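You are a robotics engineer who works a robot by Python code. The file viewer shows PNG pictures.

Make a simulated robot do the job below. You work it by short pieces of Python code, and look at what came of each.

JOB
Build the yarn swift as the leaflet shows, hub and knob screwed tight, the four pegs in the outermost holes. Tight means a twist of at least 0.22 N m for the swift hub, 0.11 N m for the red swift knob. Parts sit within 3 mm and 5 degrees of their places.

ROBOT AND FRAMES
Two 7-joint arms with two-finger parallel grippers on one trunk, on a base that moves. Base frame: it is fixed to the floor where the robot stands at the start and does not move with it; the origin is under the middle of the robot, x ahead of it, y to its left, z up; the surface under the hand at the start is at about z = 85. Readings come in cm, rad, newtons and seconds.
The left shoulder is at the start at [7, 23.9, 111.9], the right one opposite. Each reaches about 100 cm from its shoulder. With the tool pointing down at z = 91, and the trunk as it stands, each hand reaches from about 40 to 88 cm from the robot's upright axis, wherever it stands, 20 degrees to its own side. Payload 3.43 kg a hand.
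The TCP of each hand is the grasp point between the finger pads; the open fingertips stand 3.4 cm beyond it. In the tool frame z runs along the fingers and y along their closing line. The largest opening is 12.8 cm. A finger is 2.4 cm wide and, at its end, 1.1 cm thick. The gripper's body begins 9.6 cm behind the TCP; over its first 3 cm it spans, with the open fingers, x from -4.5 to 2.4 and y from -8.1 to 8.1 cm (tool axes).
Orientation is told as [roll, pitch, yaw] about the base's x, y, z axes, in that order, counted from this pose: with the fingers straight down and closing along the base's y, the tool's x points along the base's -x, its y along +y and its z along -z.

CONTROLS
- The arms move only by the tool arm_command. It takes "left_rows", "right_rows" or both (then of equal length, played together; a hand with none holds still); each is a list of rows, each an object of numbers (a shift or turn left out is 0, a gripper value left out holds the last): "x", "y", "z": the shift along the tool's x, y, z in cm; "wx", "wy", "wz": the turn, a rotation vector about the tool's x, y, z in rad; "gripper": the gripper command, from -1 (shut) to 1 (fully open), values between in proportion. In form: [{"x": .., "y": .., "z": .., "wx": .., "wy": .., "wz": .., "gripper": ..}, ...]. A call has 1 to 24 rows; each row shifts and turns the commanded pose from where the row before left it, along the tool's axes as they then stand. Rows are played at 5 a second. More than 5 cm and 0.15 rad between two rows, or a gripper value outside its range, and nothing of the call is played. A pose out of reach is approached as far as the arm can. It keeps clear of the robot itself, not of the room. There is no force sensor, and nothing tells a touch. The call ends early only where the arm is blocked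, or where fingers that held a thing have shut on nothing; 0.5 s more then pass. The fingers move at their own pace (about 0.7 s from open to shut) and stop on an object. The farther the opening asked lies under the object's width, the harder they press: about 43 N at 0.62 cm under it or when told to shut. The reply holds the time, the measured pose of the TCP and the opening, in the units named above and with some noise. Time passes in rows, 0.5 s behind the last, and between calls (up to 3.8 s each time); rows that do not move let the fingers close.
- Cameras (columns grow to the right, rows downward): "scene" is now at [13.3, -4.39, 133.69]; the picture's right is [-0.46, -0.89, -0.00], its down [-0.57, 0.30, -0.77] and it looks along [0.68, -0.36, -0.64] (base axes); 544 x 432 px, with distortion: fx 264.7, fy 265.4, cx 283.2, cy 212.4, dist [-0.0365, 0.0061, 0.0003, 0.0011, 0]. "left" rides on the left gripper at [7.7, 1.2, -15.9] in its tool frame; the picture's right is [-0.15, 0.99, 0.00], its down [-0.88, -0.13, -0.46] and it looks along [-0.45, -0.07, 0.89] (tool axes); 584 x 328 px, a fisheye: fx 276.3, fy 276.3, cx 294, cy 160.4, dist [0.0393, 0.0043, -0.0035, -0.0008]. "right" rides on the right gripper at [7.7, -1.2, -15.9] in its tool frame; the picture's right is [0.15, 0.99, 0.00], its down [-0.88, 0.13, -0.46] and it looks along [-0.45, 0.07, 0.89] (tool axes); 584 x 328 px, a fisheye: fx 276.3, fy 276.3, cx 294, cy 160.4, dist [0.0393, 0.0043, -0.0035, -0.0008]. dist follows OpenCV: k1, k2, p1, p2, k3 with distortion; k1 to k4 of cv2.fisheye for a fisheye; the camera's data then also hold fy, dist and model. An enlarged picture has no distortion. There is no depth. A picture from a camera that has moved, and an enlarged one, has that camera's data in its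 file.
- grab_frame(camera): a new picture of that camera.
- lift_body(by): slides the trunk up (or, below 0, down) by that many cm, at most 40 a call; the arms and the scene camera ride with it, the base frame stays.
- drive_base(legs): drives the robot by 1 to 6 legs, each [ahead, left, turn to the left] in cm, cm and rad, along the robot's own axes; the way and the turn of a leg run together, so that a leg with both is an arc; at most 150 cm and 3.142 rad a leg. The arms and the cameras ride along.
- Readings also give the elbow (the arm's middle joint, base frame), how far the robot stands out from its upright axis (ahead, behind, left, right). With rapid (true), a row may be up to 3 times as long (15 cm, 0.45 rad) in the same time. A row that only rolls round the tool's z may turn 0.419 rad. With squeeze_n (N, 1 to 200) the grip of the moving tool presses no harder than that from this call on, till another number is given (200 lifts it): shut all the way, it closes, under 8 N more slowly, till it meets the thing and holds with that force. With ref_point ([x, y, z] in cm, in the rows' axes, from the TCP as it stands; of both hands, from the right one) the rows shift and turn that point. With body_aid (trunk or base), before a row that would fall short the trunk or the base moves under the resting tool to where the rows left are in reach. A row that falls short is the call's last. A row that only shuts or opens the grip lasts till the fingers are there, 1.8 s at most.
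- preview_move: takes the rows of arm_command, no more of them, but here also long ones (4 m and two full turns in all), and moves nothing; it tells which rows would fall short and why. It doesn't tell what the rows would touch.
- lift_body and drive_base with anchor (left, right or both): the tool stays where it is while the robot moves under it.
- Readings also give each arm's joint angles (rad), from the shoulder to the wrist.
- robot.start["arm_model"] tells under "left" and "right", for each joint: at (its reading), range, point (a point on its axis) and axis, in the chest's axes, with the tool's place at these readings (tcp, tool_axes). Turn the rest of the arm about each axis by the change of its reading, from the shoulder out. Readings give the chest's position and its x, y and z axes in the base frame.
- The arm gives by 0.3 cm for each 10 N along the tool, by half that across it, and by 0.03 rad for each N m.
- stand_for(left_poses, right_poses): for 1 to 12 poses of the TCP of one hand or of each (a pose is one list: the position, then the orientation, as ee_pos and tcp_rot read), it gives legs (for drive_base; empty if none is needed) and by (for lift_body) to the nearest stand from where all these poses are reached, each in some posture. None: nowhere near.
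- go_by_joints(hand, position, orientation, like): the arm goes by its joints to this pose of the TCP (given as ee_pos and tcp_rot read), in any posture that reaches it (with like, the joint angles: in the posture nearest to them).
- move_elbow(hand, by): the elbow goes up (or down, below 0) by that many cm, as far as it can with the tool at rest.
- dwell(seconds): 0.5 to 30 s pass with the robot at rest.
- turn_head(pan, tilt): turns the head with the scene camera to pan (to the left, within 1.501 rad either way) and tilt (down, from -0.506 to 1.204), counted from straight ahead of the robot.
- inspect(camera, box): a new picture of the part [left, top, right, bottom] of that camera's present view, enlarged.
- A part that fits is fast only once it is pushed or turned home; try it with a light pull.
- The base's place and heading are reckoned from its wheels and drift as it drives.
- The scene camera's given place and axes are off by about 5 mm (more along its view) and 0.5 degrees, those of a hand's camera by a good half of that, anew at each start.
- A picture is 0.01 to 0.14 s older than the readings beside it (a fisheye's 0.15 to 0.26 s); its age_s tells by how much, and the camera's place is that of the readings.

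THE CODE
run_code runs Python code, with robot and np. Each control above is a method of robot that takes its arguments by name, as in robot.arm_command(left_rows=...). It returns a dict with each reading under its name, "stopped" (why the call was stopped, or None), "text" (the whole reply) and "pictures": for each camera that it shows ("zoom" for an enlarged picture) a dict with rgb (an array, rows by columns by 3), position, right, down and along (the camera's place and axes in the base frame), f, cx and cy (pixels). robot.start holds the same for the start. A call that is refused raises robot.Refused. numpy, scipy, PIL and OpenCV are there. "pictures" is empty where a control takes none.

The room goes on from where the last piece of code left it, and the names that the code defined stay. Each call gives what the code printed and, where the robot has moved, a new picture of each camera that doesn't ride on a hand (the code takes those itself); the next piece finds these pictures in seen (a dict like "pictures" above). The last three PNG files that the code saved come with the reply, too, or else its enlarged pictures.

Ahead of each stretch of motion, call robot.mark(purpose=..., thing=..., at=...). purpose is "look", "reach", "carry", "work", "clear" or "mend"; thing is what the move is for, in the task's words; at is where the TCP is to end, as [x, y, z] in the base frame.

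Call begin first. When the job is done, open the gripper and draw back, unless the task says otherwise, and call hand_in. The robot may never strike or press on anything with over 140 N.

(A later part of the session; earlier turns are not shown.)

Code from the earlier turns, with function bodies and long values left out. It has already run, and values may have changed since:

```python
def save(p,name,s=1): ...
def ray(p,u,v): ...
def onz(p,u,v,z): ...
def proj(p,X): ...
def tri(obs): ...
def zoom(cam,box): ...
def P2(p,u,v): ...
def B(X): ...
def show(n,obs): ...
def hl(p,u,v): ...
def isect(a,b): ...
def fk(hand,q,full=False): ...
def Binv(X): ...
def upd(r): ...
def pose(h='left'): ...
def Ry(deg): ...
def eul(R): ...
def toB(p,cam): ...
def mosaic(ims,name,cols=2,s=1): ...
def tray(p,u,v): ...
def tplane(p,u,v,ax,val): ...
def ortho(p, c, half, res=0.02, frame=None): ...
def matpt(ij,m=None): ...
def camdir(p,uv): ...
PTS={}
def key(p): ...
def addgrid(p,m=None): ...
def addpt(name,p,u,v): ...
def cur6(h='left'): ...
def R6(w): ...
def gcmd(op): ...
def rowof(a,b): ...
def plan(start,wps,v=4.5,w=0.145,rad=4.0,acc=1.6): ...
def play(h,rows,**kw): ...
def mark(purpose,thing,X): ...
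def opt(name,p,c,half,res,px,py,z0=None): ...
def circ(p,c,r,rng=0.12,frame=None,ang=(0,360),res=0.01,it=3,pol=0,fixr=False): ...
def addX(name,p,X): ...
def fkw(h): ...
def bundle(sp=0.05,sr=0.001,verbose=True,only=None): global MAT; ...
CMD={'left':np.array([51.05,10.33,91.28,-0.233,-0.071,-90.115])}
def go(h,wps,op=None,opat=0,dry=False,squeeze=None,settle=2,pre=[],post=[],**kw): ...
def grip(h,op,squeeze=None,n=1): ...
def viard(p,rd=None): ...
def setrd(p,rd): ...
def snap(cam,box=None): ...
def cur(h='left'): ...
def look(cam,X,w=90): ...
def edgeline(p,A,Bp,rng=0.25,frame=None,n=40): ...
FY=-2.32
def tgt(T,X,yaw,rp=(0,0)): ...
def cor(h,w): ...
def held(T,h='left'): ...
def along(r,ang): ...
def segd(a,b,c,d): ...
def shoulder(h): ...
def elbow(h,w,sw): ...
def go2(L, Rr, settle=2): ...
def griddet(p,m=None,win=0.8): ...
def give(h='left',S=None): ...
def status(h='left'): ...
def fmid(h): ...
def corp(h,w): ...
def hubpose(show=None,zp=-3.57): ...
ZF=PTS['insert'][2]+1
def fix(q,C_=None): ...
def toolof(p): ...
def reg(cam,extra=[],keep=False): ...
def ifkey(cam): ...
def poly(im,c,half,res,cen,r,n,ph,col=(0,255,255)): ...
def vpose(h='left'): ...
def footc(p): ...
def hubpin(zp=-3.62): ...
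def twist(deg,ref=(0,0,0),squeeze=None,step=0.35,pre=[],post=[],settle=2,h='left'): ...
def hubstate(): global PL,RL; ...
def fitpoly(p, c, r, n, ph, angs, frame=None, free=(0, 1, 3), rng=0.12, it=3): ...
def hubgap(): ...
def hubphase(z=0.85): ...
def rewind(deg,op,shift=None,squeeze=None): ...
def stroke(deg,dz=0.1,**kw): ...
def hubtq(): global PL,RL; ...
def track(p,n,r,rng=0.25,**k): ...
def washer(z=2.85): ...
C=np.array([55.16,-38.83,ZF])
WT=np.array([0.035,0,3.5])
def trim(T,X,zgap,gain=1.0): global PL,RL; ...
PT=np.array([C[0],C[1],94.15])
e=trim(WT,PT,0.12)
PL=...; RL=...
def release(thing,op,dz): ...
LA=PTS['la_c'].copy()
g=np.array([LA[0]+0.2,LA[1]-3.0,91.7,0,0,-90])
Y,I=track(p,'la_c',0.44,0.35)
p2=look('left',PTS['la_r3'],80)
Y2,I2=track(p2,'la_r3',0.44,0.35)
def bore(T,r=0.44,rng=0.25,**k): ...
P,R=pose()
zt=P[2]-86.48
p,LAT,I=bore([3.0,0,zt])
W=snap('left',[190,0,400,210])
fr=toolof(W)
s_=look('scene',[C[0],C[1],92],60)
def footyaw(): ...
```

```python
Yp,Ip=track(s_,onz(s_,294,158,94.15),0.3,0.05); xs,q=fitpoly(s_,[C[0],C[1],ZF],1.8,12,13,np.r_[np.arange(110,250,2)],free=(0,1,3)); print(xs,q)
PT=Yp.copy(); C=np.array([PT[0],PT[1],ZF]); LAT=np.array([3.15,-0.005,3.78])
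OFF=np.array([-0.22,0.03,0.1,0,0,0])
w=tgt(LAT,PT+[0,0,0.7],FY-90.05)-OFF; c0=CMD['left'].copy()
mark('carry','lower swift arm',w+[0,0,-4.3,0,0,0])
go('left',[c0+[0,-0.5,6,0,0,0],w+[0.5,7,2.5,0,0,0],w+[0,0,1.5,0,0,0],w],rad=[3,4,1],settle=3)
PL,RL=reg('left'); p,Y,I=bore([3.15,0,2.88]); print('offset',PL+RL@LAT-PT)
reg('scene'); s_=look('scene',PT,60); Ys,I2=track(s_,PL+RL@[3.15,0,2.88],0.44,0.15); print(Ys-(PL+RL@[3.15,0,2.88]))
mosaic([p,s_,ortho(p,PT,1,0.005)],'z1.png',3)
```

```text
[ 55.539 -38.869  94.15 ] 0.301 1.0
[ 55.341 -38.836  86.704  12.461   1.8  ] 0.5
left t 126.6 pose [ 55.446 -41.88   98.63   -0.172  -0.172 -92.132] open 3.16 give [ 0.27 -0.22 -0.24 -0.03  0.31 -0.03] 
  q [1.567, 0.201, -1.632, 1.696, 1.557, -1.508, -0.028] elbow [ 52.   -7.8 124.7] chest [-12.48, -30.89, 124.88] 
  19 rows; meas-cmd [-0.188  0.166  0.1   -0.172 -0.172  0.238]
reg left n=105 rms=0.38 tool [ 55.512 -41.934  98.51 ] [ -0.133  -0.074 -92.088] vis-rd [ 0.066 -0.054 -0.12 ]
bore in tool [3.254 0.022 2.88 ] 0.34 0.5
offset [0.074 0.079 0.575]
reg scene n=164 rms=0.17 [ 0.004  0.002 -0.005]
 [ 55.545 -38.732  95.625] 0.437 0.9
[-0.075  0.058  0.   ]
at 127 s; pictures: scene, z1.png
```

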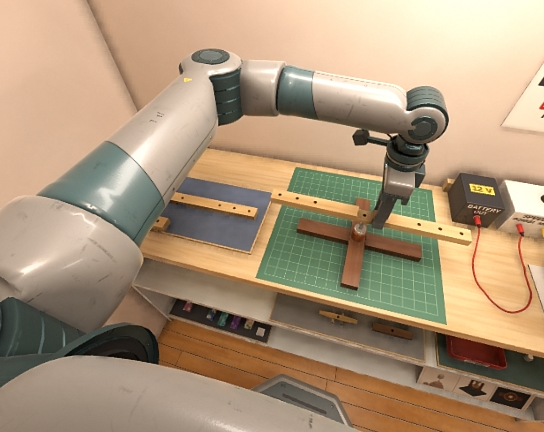

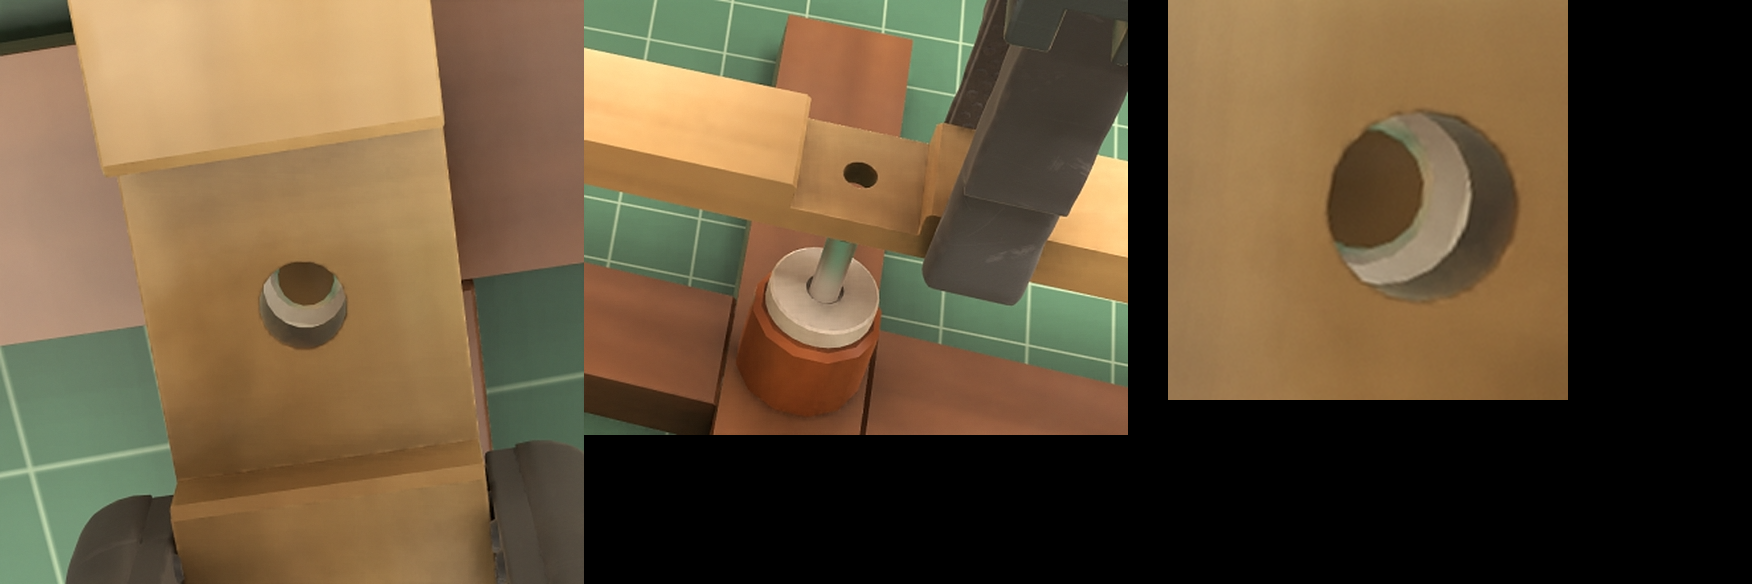

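```python
PT=PT+[0.05,0.01,0]; C=np.array([PT[0],PT[1],ZF])
def slide(T,X,first,total,dxy,v=1.0):
    global PL,RL
    e=PL+RL@T-X
    go('left',[CMD['left']+[dxy[0],dxy[1],-e[2]+0.15,0,0,0],CMD['left']+[dxy[0],dxy[1],-e[2]-first,0,0,0]],v=0.45,rad=0.1); PL,RL=reg('left'); e2=PL+RL@T-X; print('offset',e2)
    if e2[2]<-first+0.3 and total:
        go('left',[CMD['left']+[0,0,-total-e2[2],0,0,0]],v=v); PL,RL=reg('left'); print('offset',PL+RL@T-X,'vis-cmd',PL-CMD['left'][:3])
slide(LAT,PT,0.6,0,(-0.01,-0.07))
p=look('left',held(LAT),80); mosaic([p,look('scene',PT,60)],'z1.png')
```

```text
left t 127.6 pose [ 55.531 -42.029  97.51   -0.172  -0.057 -92.132] open 3.16 give [ 0.34 -0.28 -0.35  0.14  0.37 -0.13] 
  q [1.553, 0.199, -1.641, 1.693, 1.541, -1.497, -0.026] elbow [ 51.9  -8.2 123.8] chest [-12.48, -30.9, 124.88] 
  5 rows; meas-cmd [-0.093  0.088  0.155 -0.172 -0.057  0.238]
reg left n=100 rms=0.38 tool [ 55.495 -41.936  97.5  ] [ -0.131  -0.072 -92.09 ] vis-rd [-0.036  0.093 -0.01 ]
offset [ 0.007  0.067 -0.434]
at 128 s; pictures: scene, z1.png
```

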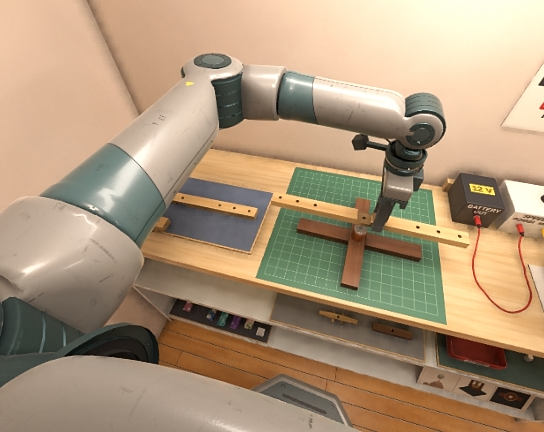

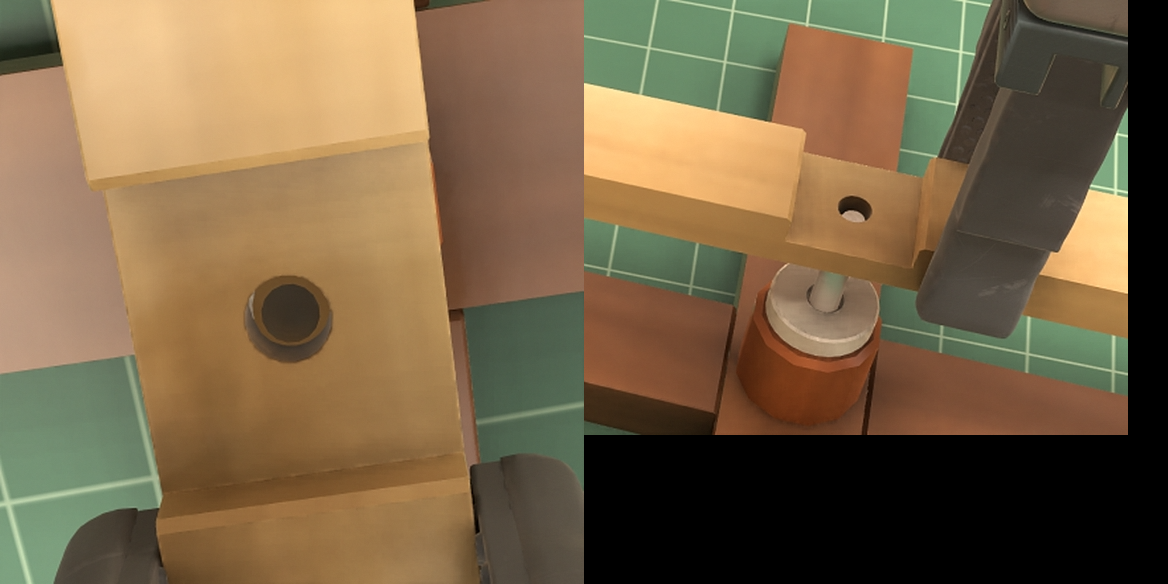

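```python
go('left',[CMD['left']+[0,-0.03,-3.27,0,0,0]],v=1.0); PL,RL=reg('left'); print('offset',PL+RL@LAT-PT,'vis-cmd',PL-CMD['left'][:3])
p=look('left',held(LAT),80); mosaic([p,look('scene',PT-[0,0,3],60)],'z1.png')
```

```text
left t 128.9 pose [ 55.308 -42.091  94.28    0.      0.057 -92.132] open 3.16 give [ 0.13 -0.21 -0.31  0.2   0.21 -0.05] 
  q [1.515, 0.194, -1.679, 1.682, 1.499, -1.457, -0.028] elbow [ 51.7  -8.3 122.1] chest [-12.5, -31.01, 124.87] 
  6 rows; meas-cmd [-0.316  0.055  0.195  0.     0.057  0.238]
reg left n=80 rms=0.42 tool [ 55.426 -41.996  94.437] [ -0.062  -0.045 -92.093] vis-rd [0.117 0.095 0.157]
offset [-0.058  0.008 -3.496] vis-cmd [-0.199  0.15   0.352]
at 129 s; pictures: scene, z1.png
```

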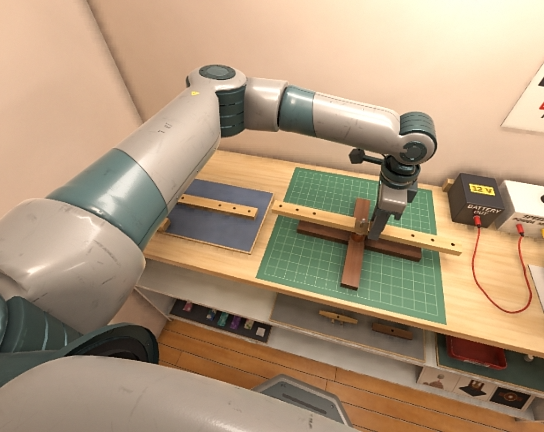

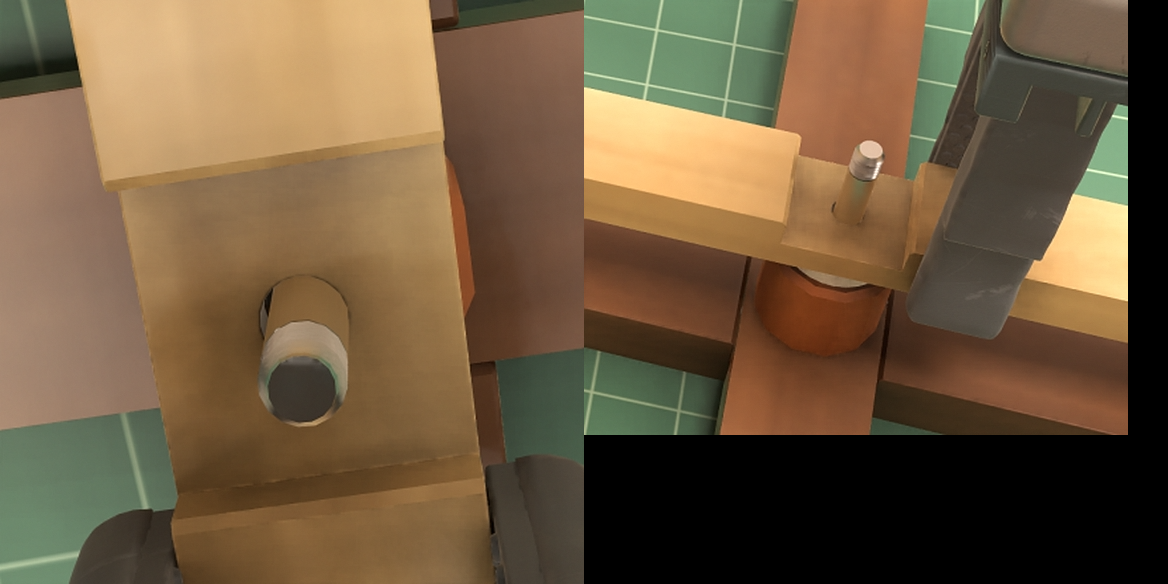

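```python
release('lower swift arm',4.4,4.5)
UA=PTS['ua_c'].copy(); g=np.array([UA[0]+0.3,UA[1]-3.4,91.7,0,0,-90])
mark('reach','upper swift arm',[UA[0],UA[1]-3.6,89.45])
go('left',[g+[0,-6,6,0,0,0],g],settle=3)
p=look('left',UA,80); P,R=toolof(p); Y,I=track(p,'ua_c',0.44,0.35); UAT=R.T@(Y-P); print(UAT)
W=snap('left',[190,0,400,210])
for y in(-1.6,1.6): print(edgeline(W,[-7,y+UAT[1],UAT[2]],[9,y+UAT[1],UAT[2]],frame=(P,R)))
reg('scene'); s_=look('scene',PT-[0,0,3],60); mosaic([W,s_],'z1.png')
```

```text
left t 130.7 pose [ 55.481 -42.344  98.73   -0.115   0.172 -92.132] open 4.35 give [ 0.33 -0.19 -0.3   0.26  0.28 -0.15] 
  q [1.569, 0.192, -1.63, 1.689, 1.559, -1.511, -0.024] elbow [ 52.1  -8.6 124.5] chest [-12.52, -31.01, 124.86] 
  5 rows; meas-cmd [-0.143 -0.197  0.145 -0.115  0.172  0.238]
left t 135.1 pose [ 56.334   8.896  91.62    0.      0.    -89.84 ] open 4.35 give [ 0.16 -0.22 -0.25  0.33  0.24  0.02] 
  q [1.485, 1.244, -1.723, 1.866, 1.475, -1.351, -0.85] elbow [ 29.   28.3 122.8] chest [-12.37, -30.74, 124.91] 
  18 rows; meas-cmd [-0.212 -0.145 -0.08   0.     0.     0.16 ]
ua_c [56.33  12.206 87.368] 0.439 1.0
[3.31  0.005 4.252]
(array([-7.   , -1.585,  4.252]), array([ 9.   , -1.596,  4.252]), 1.0)
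(array([-7.   ,  1.596,  4.252]), array([9.   , 1.601, 4.252]), 1.0)
reg scene n=180 rms=0.16 [-0.034  0.005 -0.003]
at 135 s; pictures: scene, z1.png
```

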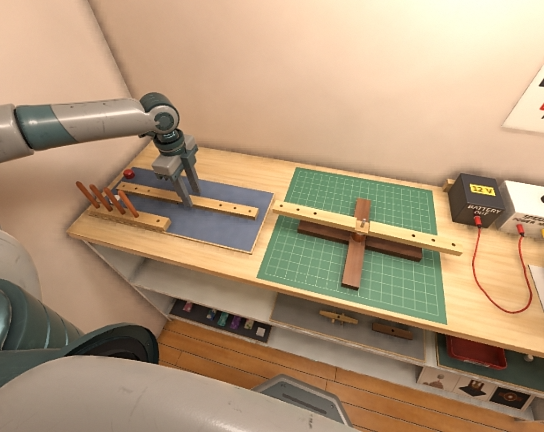

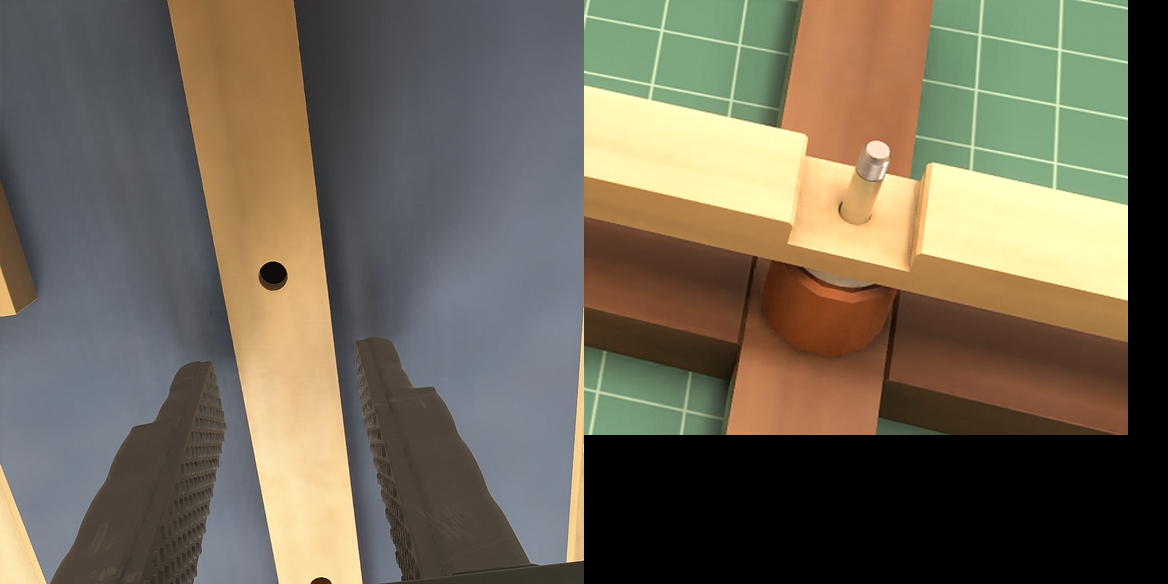

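```python
go('left',[CMD['left']+[0.05,-0.2,-2.2,0,0,0]],v=1.0,post=[{'x':0.0},{'gripper':-1}],squeeze=45)
P,R=pose(); zt=P[2]-87.37; p,UAT,I=bore([3.5,0,zt],rng=0.3)
W=snap('left',[190,0,400,210]); fr=toolof(W)
for y in(-1.6,1.6): print(edgeline(W,[-6,y,zt],[9,y,zt],frame=fr))
reg('scene'); s_=look('scene',PT-[0,0,3],60); Yp,Ip=track(s_,onz(s_,878-584,149,94.15),0.3,0.08)
def armholes(yaw,z,rs,cam='scene',rng=0.35):
    out=[];ims=[]
    for r in rs:
        X=np.array([C[0]+r*np.cos(np.radians(yaw)),C[1]+r*np.sin(np.radians(yaw)),z]); p=look(cam,X,50 if cam=='scene' else 80); Y,I=track(p,X,0.43,rng,pol=1); out.append(Y); ims.append(I.resize((250,250)))
    return np.array(out),ims
C=np.array([Yp[0],Yp[1],ZF])
Hs,ims=armholes(FY+90,92.4,[21,16.5,12,-12,-16.5,-21]); d=Hs[0]-Hs[-1]; print('LA yaw',np.degrees(np.arctan2(d[1],d[0]))-90,'mid',Hs.mean(0),np.linalg.norm(np.diff(Hs,axis=0),axis=1))
mosaic(ims+[Ip.resize((250,250))],'z1.png',7)
```

```text
left t 137.0 pose [ 56.511   8.786  89.39   -0.057  -0.229 -89.668] open 3.15 give [ 0.2  -0.21 -0.3   0.03  0.3   0.  ] 
  q [1.445, 1.229, -1.731, 1.848, 1.45, -1.311, -0.843] elbow [ 29.7  27.9 122.1] chest [-12.36, -30.73, 124.91] 
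  7 rows; meas-cmd [-0.085 -0.054 -0.11  -0.057 -0.229  0.332]
bore in tool [ 3.655 -0.009  2.02 ] 0.439 0.99
(array([-6.   , -1.583,  2.02 ]), array([ 9.   , -1.626,  2.02 ]), 0.95)
(array([-6.   ,  1.597,  2.02 ]), array([9.   , 1.569, 2.02 ]), 0.9)
reg scene n=180 rms=0.16 [-0.027 -0.001  0.004]
 [ 55.543 -38.867  94.15 ] 0.303 0.97
 [ 56.203 -17.891  92.4  ] 0.425 1.0
 [ 56.026 -22.384  92.4  ] 0.426 1.0
 [ 55.87  -26.857  92.4  ] 0.426 1.0
 [ 54.977 -50.786  92.4  ] 0.427 1.0
 [ 54.799 -55.271  92.4  ] 0.427 1.0
 [ 54.643 -59.756  92.4  ] 0.427 1.0
LA yaw -2.134742181276934 mid [ 55.42  -38.824  92.4  ] [ 4.497  4.475 23.946  4.488  4.488]
at 137 s; pictures: scene, z1.png
```

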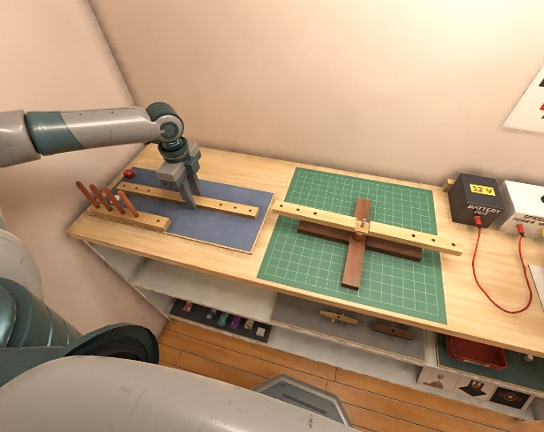

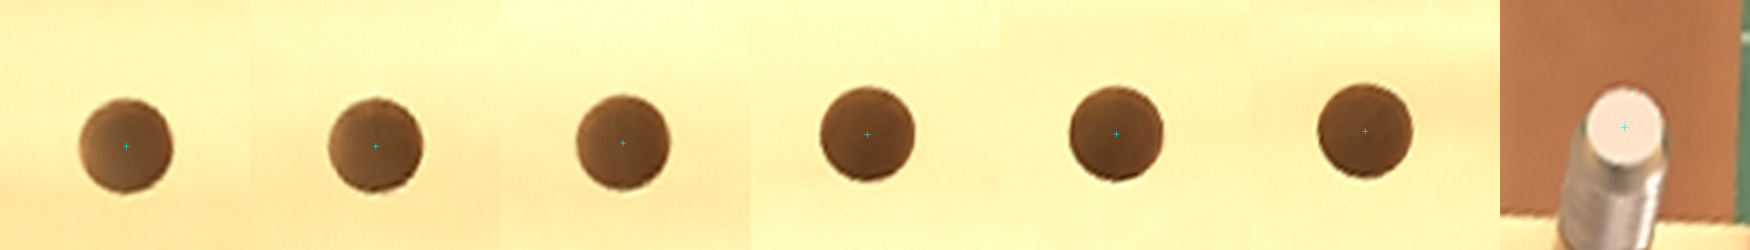

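```python
PT=np.array([55.56,-38.86,94.15]); C=np.array([PT[0],PT[1],ZF]); UAT=np.array([3.655,-0.01,2.92])
w=tgt(UAT,PT+[0,0,0.6],-2.05)-np.array([-0.17,0.08,0.05,0,0,0]); c0=CMD['left'].copy()
wps=[c0+[0,0,10,0,0,0],[57,-7,101,0,0,-83],w+[0,2,3.5,0,0,-2],w+[0,0,2,0,0,0],w]
rows,Q=plan(c0,wps,rad=[3,5,3,1,0])
for q in Q[3:12]: print(np.round(q,1),np.round(q[:3]+R6(q)@[26.7,-1.6,3.8],1),np.round(q[:3]+R6(q)@[-19.4,0,3.8],1))
mark('carry','upper swift arm',w+[0,0,-3.4,0,0,0])
go('left',wps,rad=[3,5,3,1,0],settle=3)
PL,RL=reg('left'); p=look('left',held(UAT),80); print('offset',PL+RL@UAT-PT)
Hs,ims=armholes(-2.13+90,92.28,[12,-12],'left'); d=Hs[0]-Hs[-1]; print('LA yaw',np.degrees(np.arctan2(d[1],d[0]))-90,'mid',Hs.mean(0),np.linalg.norm(d))
mosaic([p,look('scene',PT,60),ortho(p,PT,1,0.005)],'z1.png',3)
```

```text
[ 56.6   8.8  96.2   0.    0.  -90. ] [55.  35.5 92.4] [ 56.6 -10.6  92.4]
[ 56.6   6.7  99.6   0.    0.  -89.1] [54.6 33.4 95.8] [ 57.  -12.7  95.8]
[ 56.8   2.4 100.1   0.    0.  -87.2] [53.8 29.  96.3] [ 57.7 -17.   96.3]
[ 56.9  -1.9 100.5   0.    0.  -85.2] [53.1 24.6 96.7] [ 58.5 -21.2  96.7]
[ 57.   -6.3 100.8   0.    0.  -81.4] [51.4 19.9 97. ] [ 59.9 -25.4  97. ]
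[ 57.3 -10.3 101.    0.    0.  -73.9] [48.3 14.9 97.2] [ 62.6 -29.   97.2]
[ 57.5 -13.5 101.    0.    0.  -65.9] [45.2 10.2 97.2] [ 65.4 -31.2  97.2]
[ 57.8 -16.6 101.    0.    0.  -57.9] [42.2  5.2 97.2] [ 68.1 -33.   97.2]
[ 58.  -19.6 101.1   0.    0.  -49.9] [39.6 -0.2 97.3] [ 70.5 -34.5  97.3]
left t 142.1 pose [ 59.244 -39.261  97.68    0.172   0.057  -2.12 ] open 3.15 give [ 0.37 -0.22 -0.39  0.04  0.24  0.1 ] 
  q [1.58, 0.246, -1.662, 1.627, 1.571, -1.484, 1.426] elbow [ 51.8  -6.2 124.5] chest [-12.53, -30.93, 124.53] 
  22 rows; meas-cmd [-0.14  -0.2    0.06   0.172  0.057 -0.07 ]
reg left n=98 rms=0.41 tool [ 59.206 -39.228  97.661] [ 0.233  0.048 -2.249] vis-rd [-0.038  0.034 -0.019]
offset [-0.009 -0.222  0.594]
 [ 55.985 -26.827  92.28 ] 0.431 1.0
 [ 55.074 -50.82   92.28 ] 0.429 1.0
LA yaw -2.1736524585655985 mid [ 55.53  -38.824  92.28 ] 24.01001220957828
at 142 s; pictures: scene, z1.png
```

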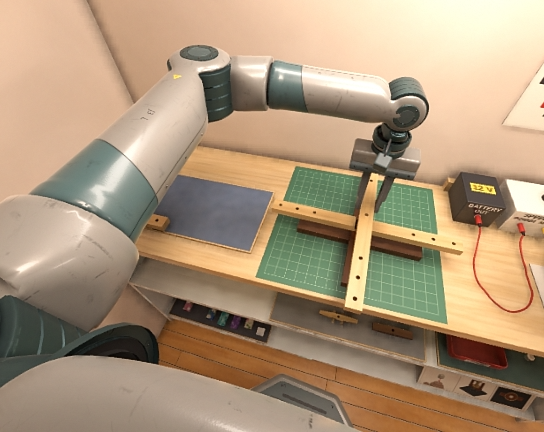

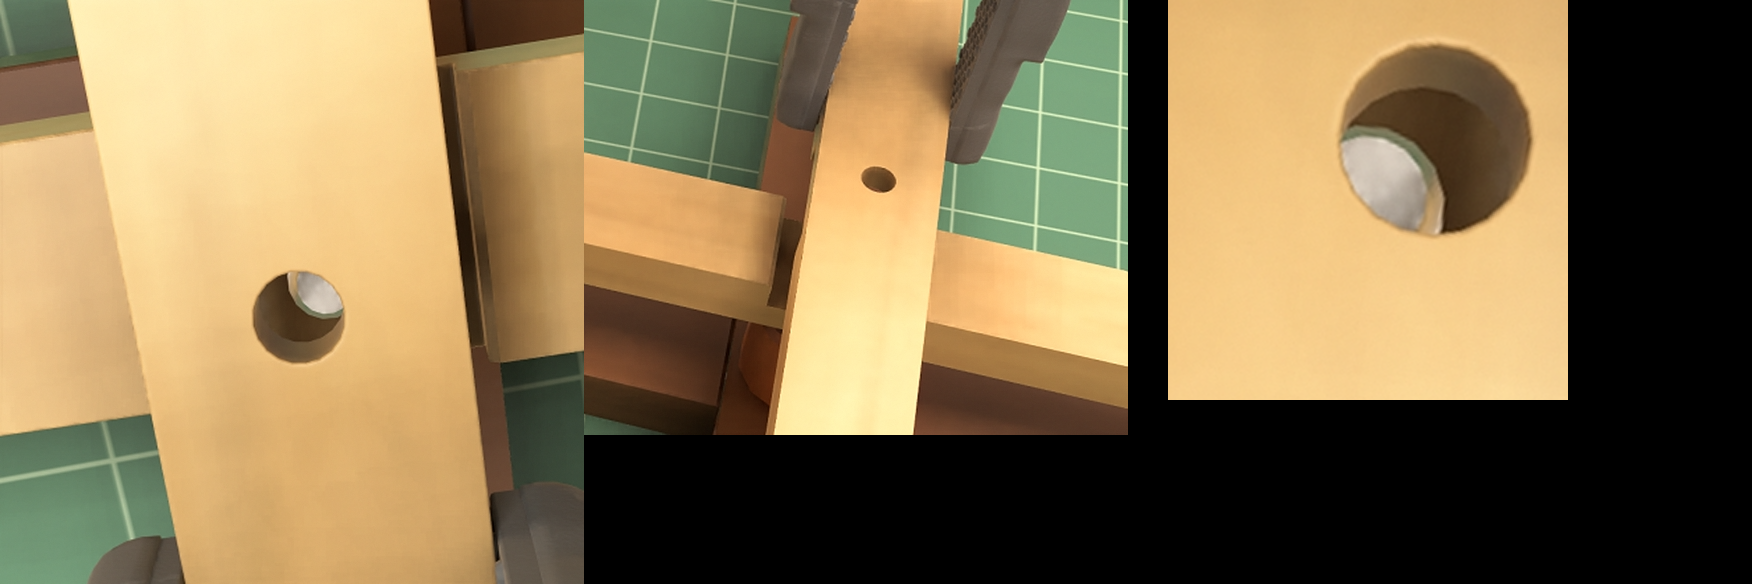

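```python
PT=np.array([55.55,-38.84,94.15])
e=trim(UAT,PT,0.12,gain=0.65)
if np.hypot(e[0],e[1])<0.11:
    go('left',[CMD['left']+[-e[0]*.6,-e[1]*.6,-0.9,0,0,0]],v=0.4); PL,RL=reg('left'); print('offset',PL+RL@UAT-PT,'vis-cmd',PL-CMD['left'][:3])
p=look('left',held(UAT),80); mosaic([p,look('scene',PT,60)],'z1.png')
```

```text
left t 143.0 pose [ 59.192 -38.935  97.17    0.172   0.115  -2.12 ] open 3.15 give [ 0.36 -0.22 -0.47  0.04  0.31  0.13] 
  q [1.574, 0.253, -1.665, 1.634, 1.564, -1.48, 1.426] elbow [ 52.   -5.9 124.3] chest [-12.52, -30.92, 124.53] 
  4 rows; meas-cmd [-0.191 -0.032  0.024  0.172  0.115 -0.07 ]
reg left n=99 rms=0.42 tool [ 59.163 -38.866  97.226] [ 0.227  0.093 -2.232] vis-rd [-0.028  0.07   0.056]
offset [-0.044  0.118  0.162]
at 143 s; pictures: scene, z1.png
```

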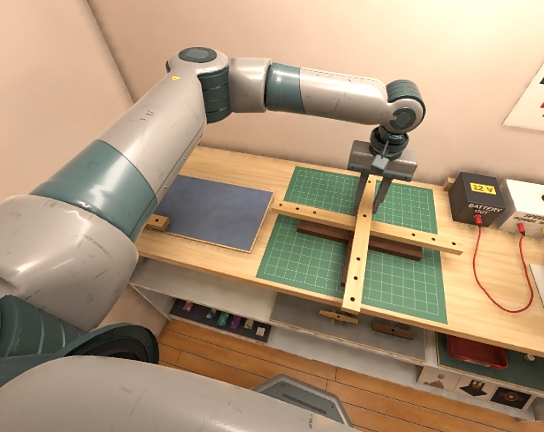

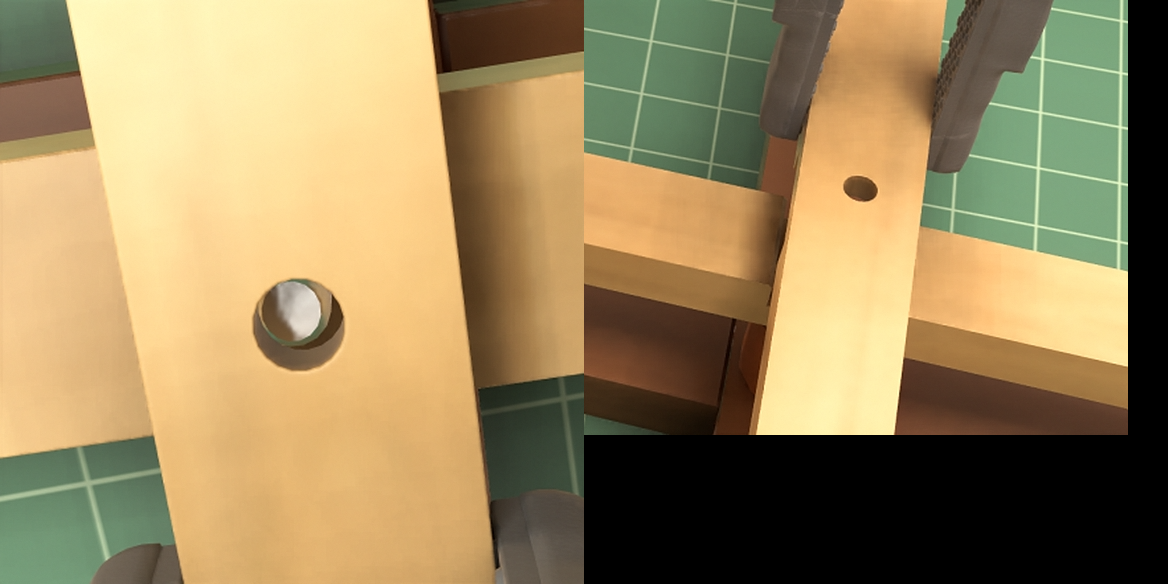

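```python
c0=CMD['left'].copy()
go('left',[c0+[0.05,-0.15,-0.1,0,0,0],c0+[0.05,-0.15,-1.05,0,0,0]],v=0.35,rad=0.05); PL,RL=reg('left'); e=PL+RL@UAT-PT; print('offset',e,'vis-cmd',PL-CMD['left'][:3])
if e[2]<-0.55:
    mark('work','upper swift arm',[PL[0],PL[1],94.3])
    go('left',[CMD['left']+[-e[0]*.5,-e[1]*.5,(91.38-94.15)-e[2]-0.35,0,0,0]],v=0.5); PL,RL=reg('left'); e=PL+RL@UAT-PT; print('offset',e,'vis-cmd',PL-CMD['left'][:3])
p=snap('left',[210,10,370,170]); mosaic([p,look('scene',PT-[0,0,2],60)],'z1.png',2,1.4)
```

```text
left t 144.3 pose [ 59.35  -38.976  96.23    0.172   0.057  -2.12 ] open 3.15 give [ 0.38 -0.2  -0.38  0.05  0.24  0.1 ] 
  q [1.559, 0.25, -1.672, 1.625, 1.55, -1.47, 1.422] elbow [ 52.   -6.  123.7] chest [-12.52, -30.92, 124.53] 
  6 rows; meas-cmd [-0.082  0.077  0.134  0.172  0.057 -0.07 ]
reg left n=89 rms=0.42 tool [ 59.264 -38.971  96.207] [ 0.245  0.062 -2.255] vis-rd [-0.086  0.006 -0.023]
offset [ 0.059  0.015 -0.859] vis-cmd [-0.168  0.082  0.111]
left t 145.8 pose [ 59.272 -39.021  94.37    0.172   0.401  -2.349] open 3.15 give [ 0.37 -0.05 -0.29  0.16  0.24  0.03] 
  q [1.529, 0.244, -1.681, 1.609, 1.529, -1.454, 1.412] elbow [ 52.2  -6.1 121.9] chest [-12.64, -30.89, 124.42] 
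  7 rows; meas-cmd [-0.131  0.04   0.535  0.172  0.401 -0.299]
reg left n=78 rms=0.42 tool [ 59.213 -38.998  94.315] [ 0.14   0.396 -2.295] vis-rd [-0.059  0.023 -0.055]
offset [-0.01  -0.013 -2.73 ] vis-cmd [-0.19   0.064  0.479]
at 146 s; pictures: scene, z1.png
```

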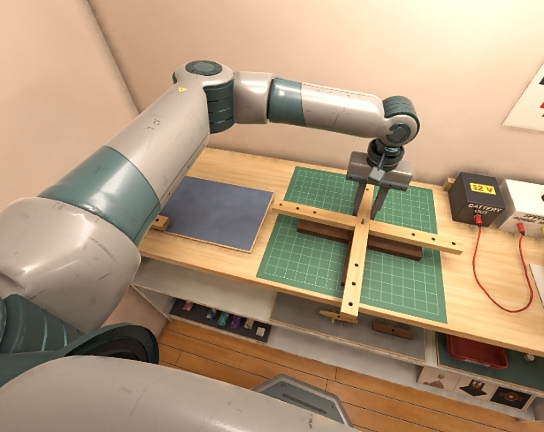

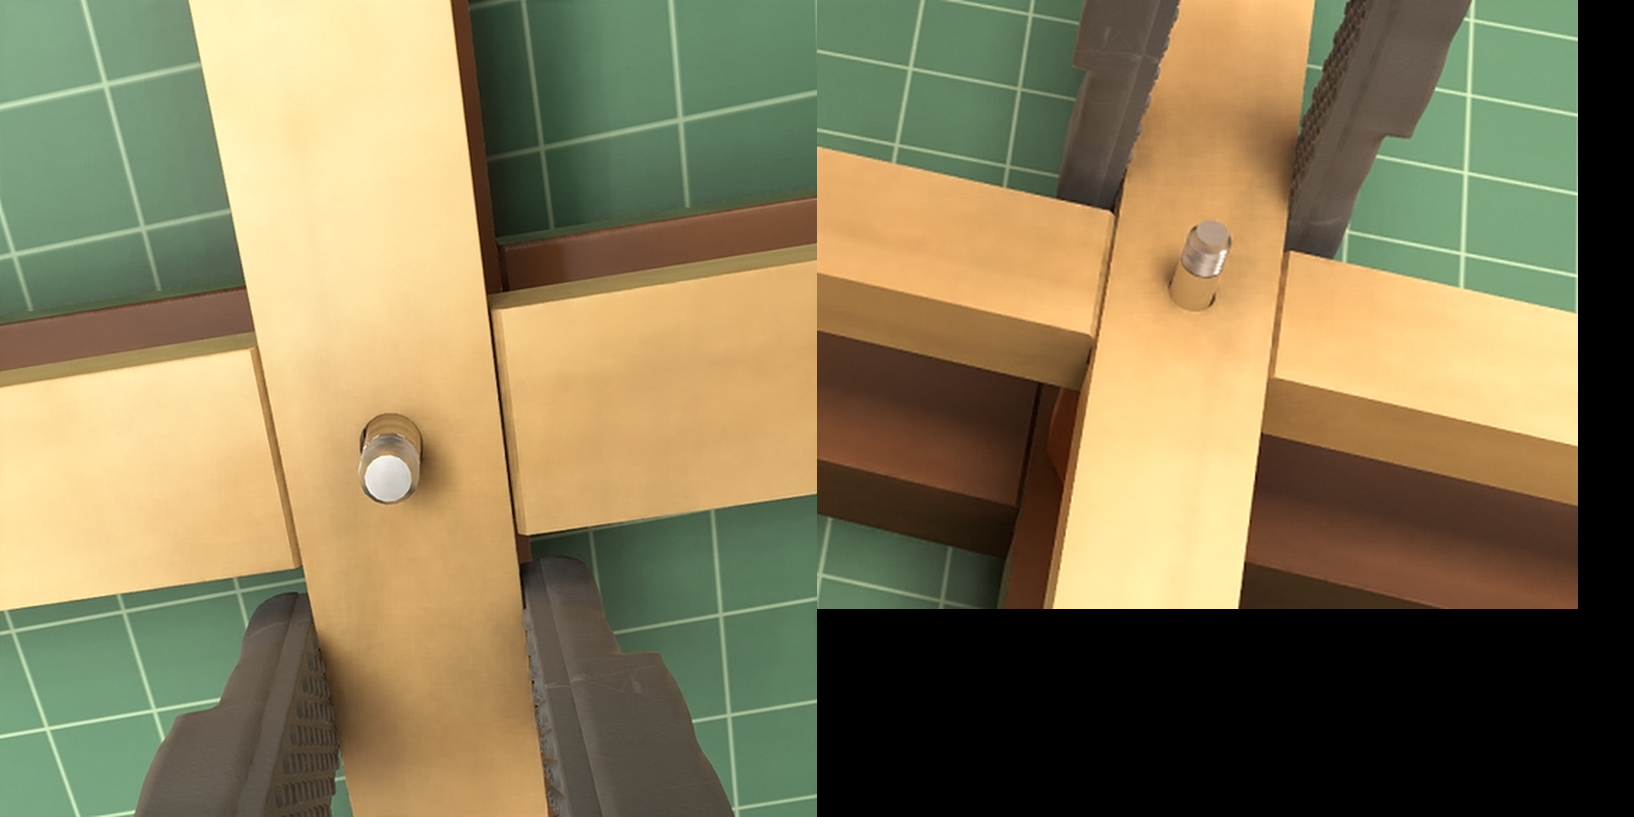

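```python
Lw=snap('left')
for u,v in [(225,463),(948,384),(178,545),(1012,460),(1103,600),(1080,520),(120,650)]: print(tplane(*P2(Lw,u,v),0,2.4))
W2=np.array([51.27,35.08,86.35]); g=np.array([W2[0]+0.1,W2[1]-0.1,91.5,0,0,0]); c0=CMD['left'].copy()
wps=[c0+[0,0,5.2,0,0,0],g+[2.5,-7,9.5,0,0,0],g+[0.3,0,5,0,0,0],g]
Q=go('left',wps,dry=True,rad=[2,5,3,0]); print(np.round(Q[-9:],1))
```

```text
[ 2.4   -6.252 -9.616]
[ 2.4    6.18  -9.633]
[  2.4    -6.014 -11.636]
[  2.4     6.157 -11.52 ]
[  2.4     5.971 -13.909]
[  2.4     6.436 -12.794]
[  2.4    -5.872 -13.64 ]
22 every row is in reach
[[ 55.2  11.9 100.5   0.    0.   -0.5]
 [ 54.8  16.3 100.7   0.    0.   -0.4]
 [ 54.5  20.7 100.8   0.    0.   -0.2]
 [ 54.1  25.1 100.8   0.    0.   -0.1]
 [ 53.4  29.3  99.9   0.    0.   -0. ]
 [ 52.3  33.   97.7   0.    0.    0. ]
 [ 51.6  34.9  94.6   0.    0.    0. ]
 [ 51.4  35.   92.3   0.    0.    0. ]
 [ 51.4  35.   91.5   0.    0.    0. ]]
at 146 s; pictures: scene
```

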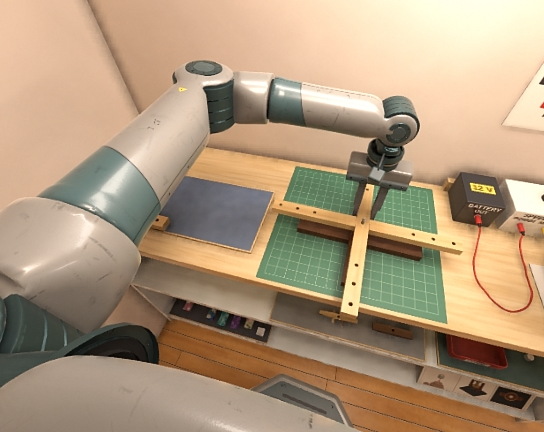

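```python
release('upper swift arm',4.4,4.8)
mark('reach','second washer',[W2[0],W2[1],89.15])
go('left',[g+[3.5,-8,8,0,0,0],g+[0.3,0,4,0,0,0],g],rad=[5,3,0],settle=3)
p=look('left',W2,90); P,R=toolof(p); Y,I=track(p,W2-[0,0,0.05],0.44,0.4,pol=1); print(R.T@(Y-P))
mosaic([p,I],'z1.png'); save(snap('left'),'z2.png',2)
```

```text
left t 147.6 pose [ 59.177 -39.105  98.63   -0.057  -0.115  -1.776] open 4.37 give [ 0.24 -0.39 -0.26  0.19  0.29 -0.02] 
  q [1.585, 0.257, -1.648, 1.639, 1.573, -1.492, 1.435] elbow [ 51.9  -5.6 124.8] chest [-12.47, -30.89, 124.56] 
  5 rows; meas-cmd [-0.226 -0.044 -0.005 -0.057 -0.115  0.274]
left t 153.1 pose [51.149 35.058 91.59  -0.401 -0.172  0.115] open 4.37 give [ 0.22 -0.17 -0.18  0.08  0.17  0.02] 
  q [1.431, 1.52, -1.67, 1.447, 1.599, -1.328, 0.009] elbow [ 17.9  32.2 123.3] chest [-12.47, -30.68, 124.42] 
  24 rows; meas-cmd [-0.221  0.078  0.09  -0.401 -0.172  0.115]
 [51.065 35.106 86.3  ] 0.489 0.13
[0.099 0.085 5.289]
at 153 s; pictures: scene, z1.png, z2.png
```

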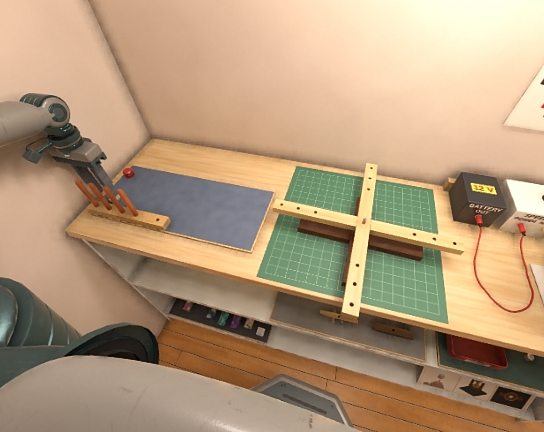

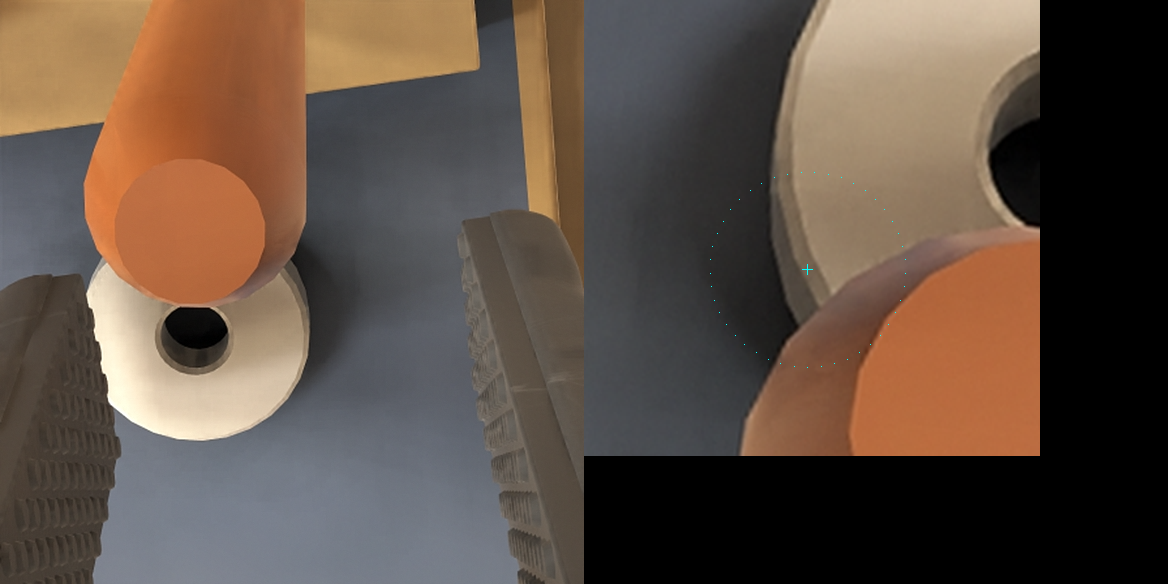

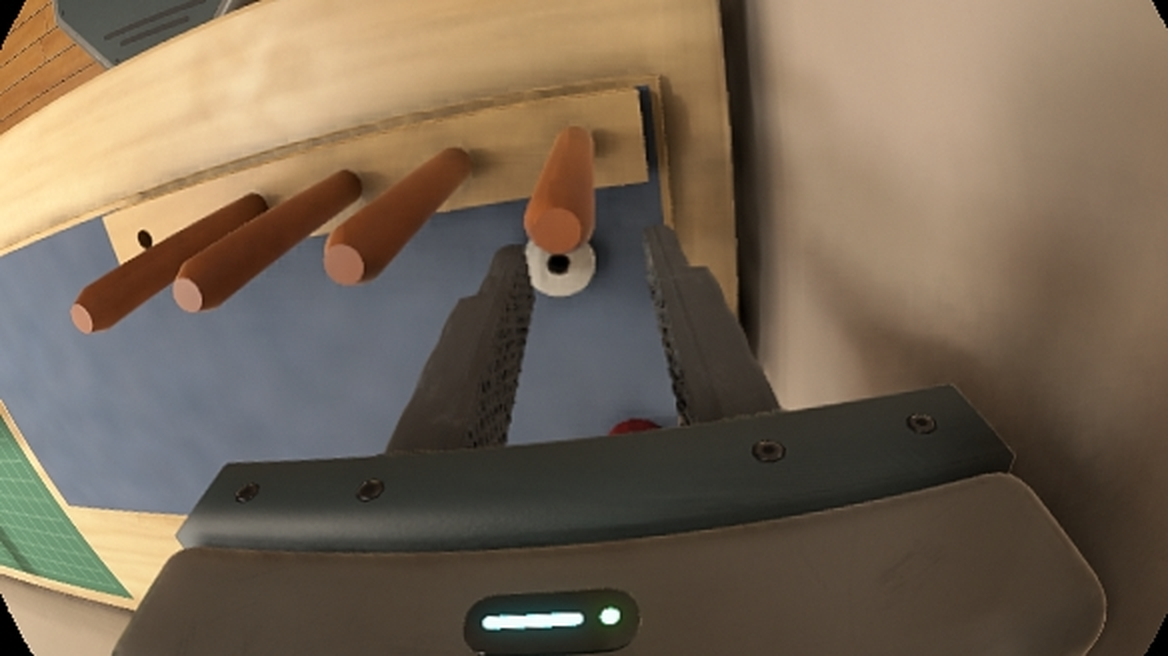

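```python
Y,I=track(p,onz(p,195,334,86.28),0.44,0.06,pol=1,ang=(-110,110)); T=R.T@(Y-P); print(T)
reg('scene'); Lw=snap('left'); ims=[I.resize((300,300))]; PEG=[]
for u,v in [(82,318),(188,294),(344,264),(559,230)]:
    X=onz(Lw,u/2-.25,v/2-.25,97.55); a=look('left',X,70); Ya,Ia=track(a,X,0.45,0.1,pol=-1); b=look('scene',Ya,45); Yb,Ib=track(b,Ya,0.45,0.2); ims+=[Ia.resize((300,300)),Ib.resize((300,300))]; PEG.append(Ya)
mosaic(ims,'z1.png',5)
go('left',[CMD['left']+[Y[0]-P[0],Y[1]-P[1],-1.2,0,0,0]],v=1.0)
p=look('left',Y,90); save(p,'z2.png'); P,R=toolof(p); W2=Y.copy()
```

```text
[51.661 33.757 86.28 ] 0.445 1.0
[-0.494 -1.265  5.32 ]
reg scene n=168 rms=0.15 [-0.025  0.009 -0.004]
 [46.681 21.597 97.55 ] 0.453 1.0
 [46.53 21.6  97.55] 0.396 0.25
 [46.686 26.134 97.55 ] 0.453 0.97
 [46.538 26.383 97.55 ] 0.449 0.69
 [46.691 30.666 97.55 ] 0.452 0.96
 [46.554 30.885 97.55 ] 0.45 0.72
 [46.669 35.23  97.55 ] 0.415 0.47
 [46.57  35.369 97.55 ] 0.449 0.67
left t 154.2 pose [51.544 33.672 90.2   -0.229  0.057  0.057] open 4.37 give [ 0.27 -0.21 -0.16  0.21  0.19  0.05] 
  q [1.408, 1.504, -1.681, 1.468, 1.593, -1.297, 0.045] elbow [ 18.7  31.8 123.1] chest [-12.46, -30.69, 124.42] 
  5 rows; meas-cmd [-0.339 -0.007 -0.1   -0.229  0.057  0.057]
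at 154 s; pictures: scene, z1.png, z2.png
```

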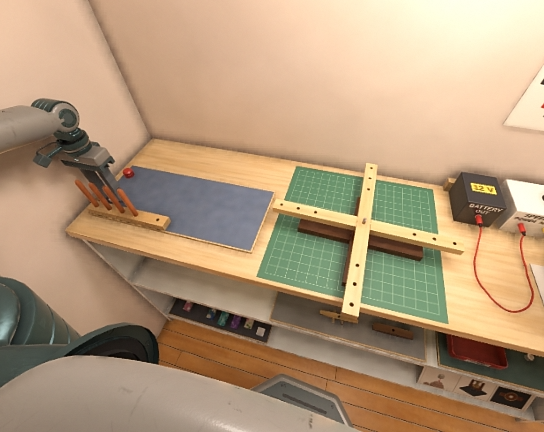

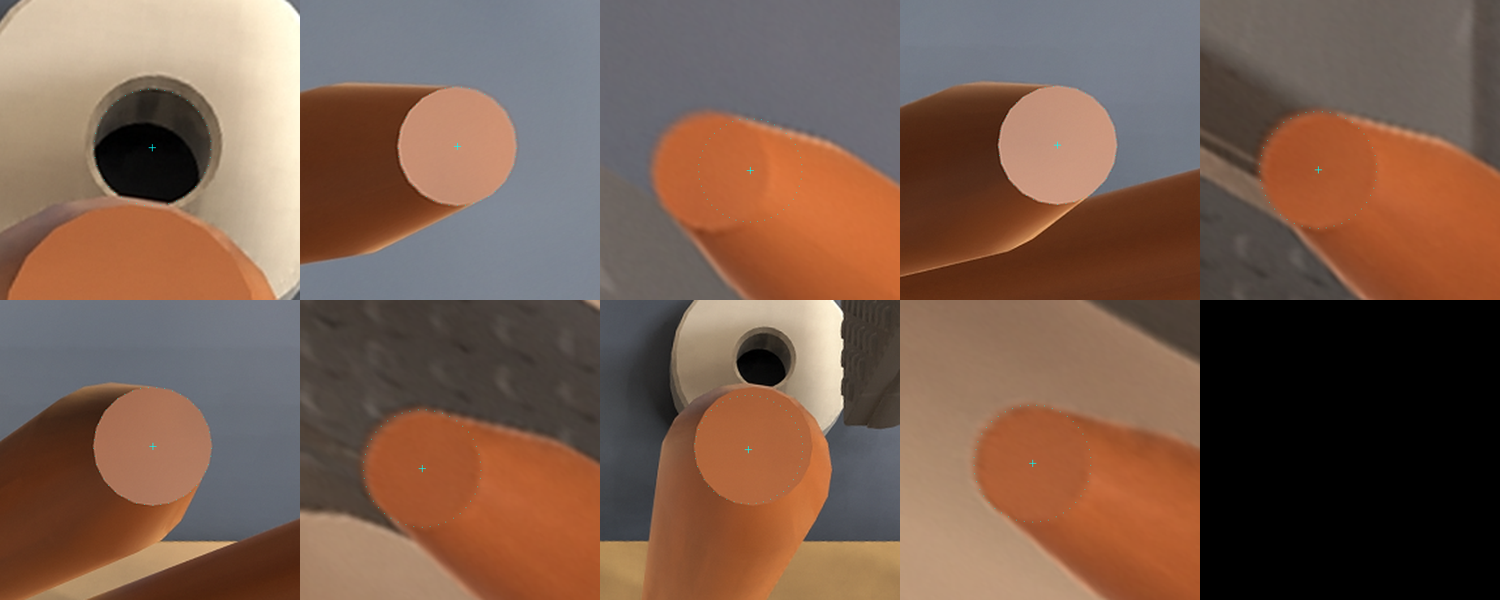

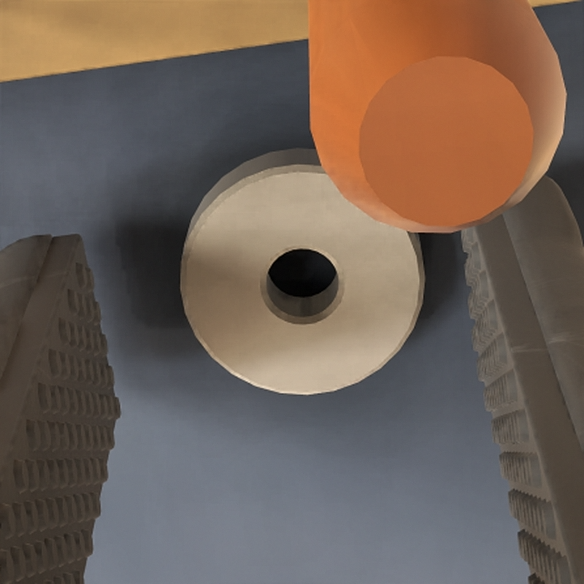

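```python
Y,I=track(p,onz(p,303,283,86.28),0.44,0.05,pol=1); T=R.T@(Y-P); print(T)
go('left',[CMD['left']+[Y[0]-P[0],Y[1]-P[1],-1.08,0,0,0]],v=0.6,post=[{'x':0.0},{'gripper':-1}],squeeze=20,settle=2)
p,Y,I=washer(); mosaic([p,I],'z1.png')
reg('scene'); s_=look('scene',PT,50); Yp,Ip=track(s_,PT,0.3,0.1); mosaic([p,I,s_,Ip],'z1.png',4)
Hs,ims=armholes(-2.15+90,92.28,[21,-21]); d=Hs[0]-Hs[-1]; print('LA yaw',np.degrees(np.arctan2(d[1],d[0]))-90,'mid',Hs.mean(0),np.linalg.norm(d))
Hs,ims=armholes(-2.15,92.28,[21,-21]); d=Hs[0]-Hs[-1]; print('UA yaw',np.degrees(np.arctan2(d[1],d[0])),'mid',Hs.mean(0),np.linalg.norm(d))
```

```text
[51.517 33.883 86.28 ] 0.44 0.99
[0.023 0.226 3.919]
left t 156.7 pose [51.536 33.766 89.31  -0.229  0.344  0.115] open 2.89 give [ 0.16 -0.28 -0.    0.18  0.29  0.08] 
  q [1.428, 1.492, -1.737, 1.45, 1.602, -1.265, 0.038] elbow [ 19.3  32.  123.1] chest [-12.41, -30.68, 124.6] 
  7 rows; meas-cmd [-0.319 -0.123  0.09  -0.229  0.344  0.115]
washer bore in tool [-0.006 -0.017  2.85 ] 0.491 0.62
reg scene n=168 rms=0.15 [-0.013 -0.001  0.005]
 [ 55.549 -38.862  94.15 ] 0.299 0.91
 [ 56.306 -17.874  92.28 ] 0.426 1.0
 [ 54.752 -59.823  92.28 ] 0.428 1.0
LA yaw -2.1203698973289704 mid [ 55.529 -38.848  92.28 ] 41.97793122779068
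 [ 76.478 -39.653  92.28 ] 0.424 0.98
 [ 34.548 -38.096  92.28 ] 0.43 1.0
UA yaw -2.127422455889972 mid [ 55.513 -38.874  92.28 ] 41.95896687453557
at 157 s; pictures: scene
```

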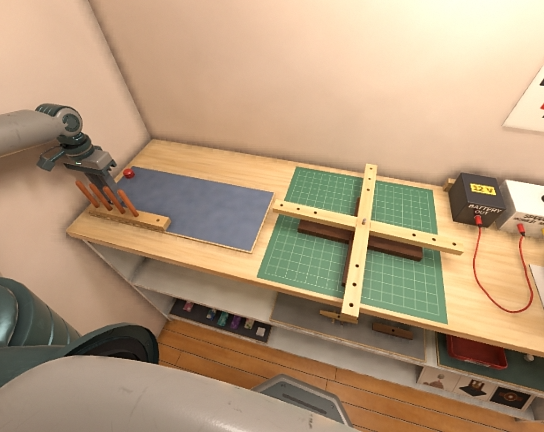

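```python
mosaic([p,I,s_],'z3.png',3)
```

```text
at 157 s; pictures: z3.png
```

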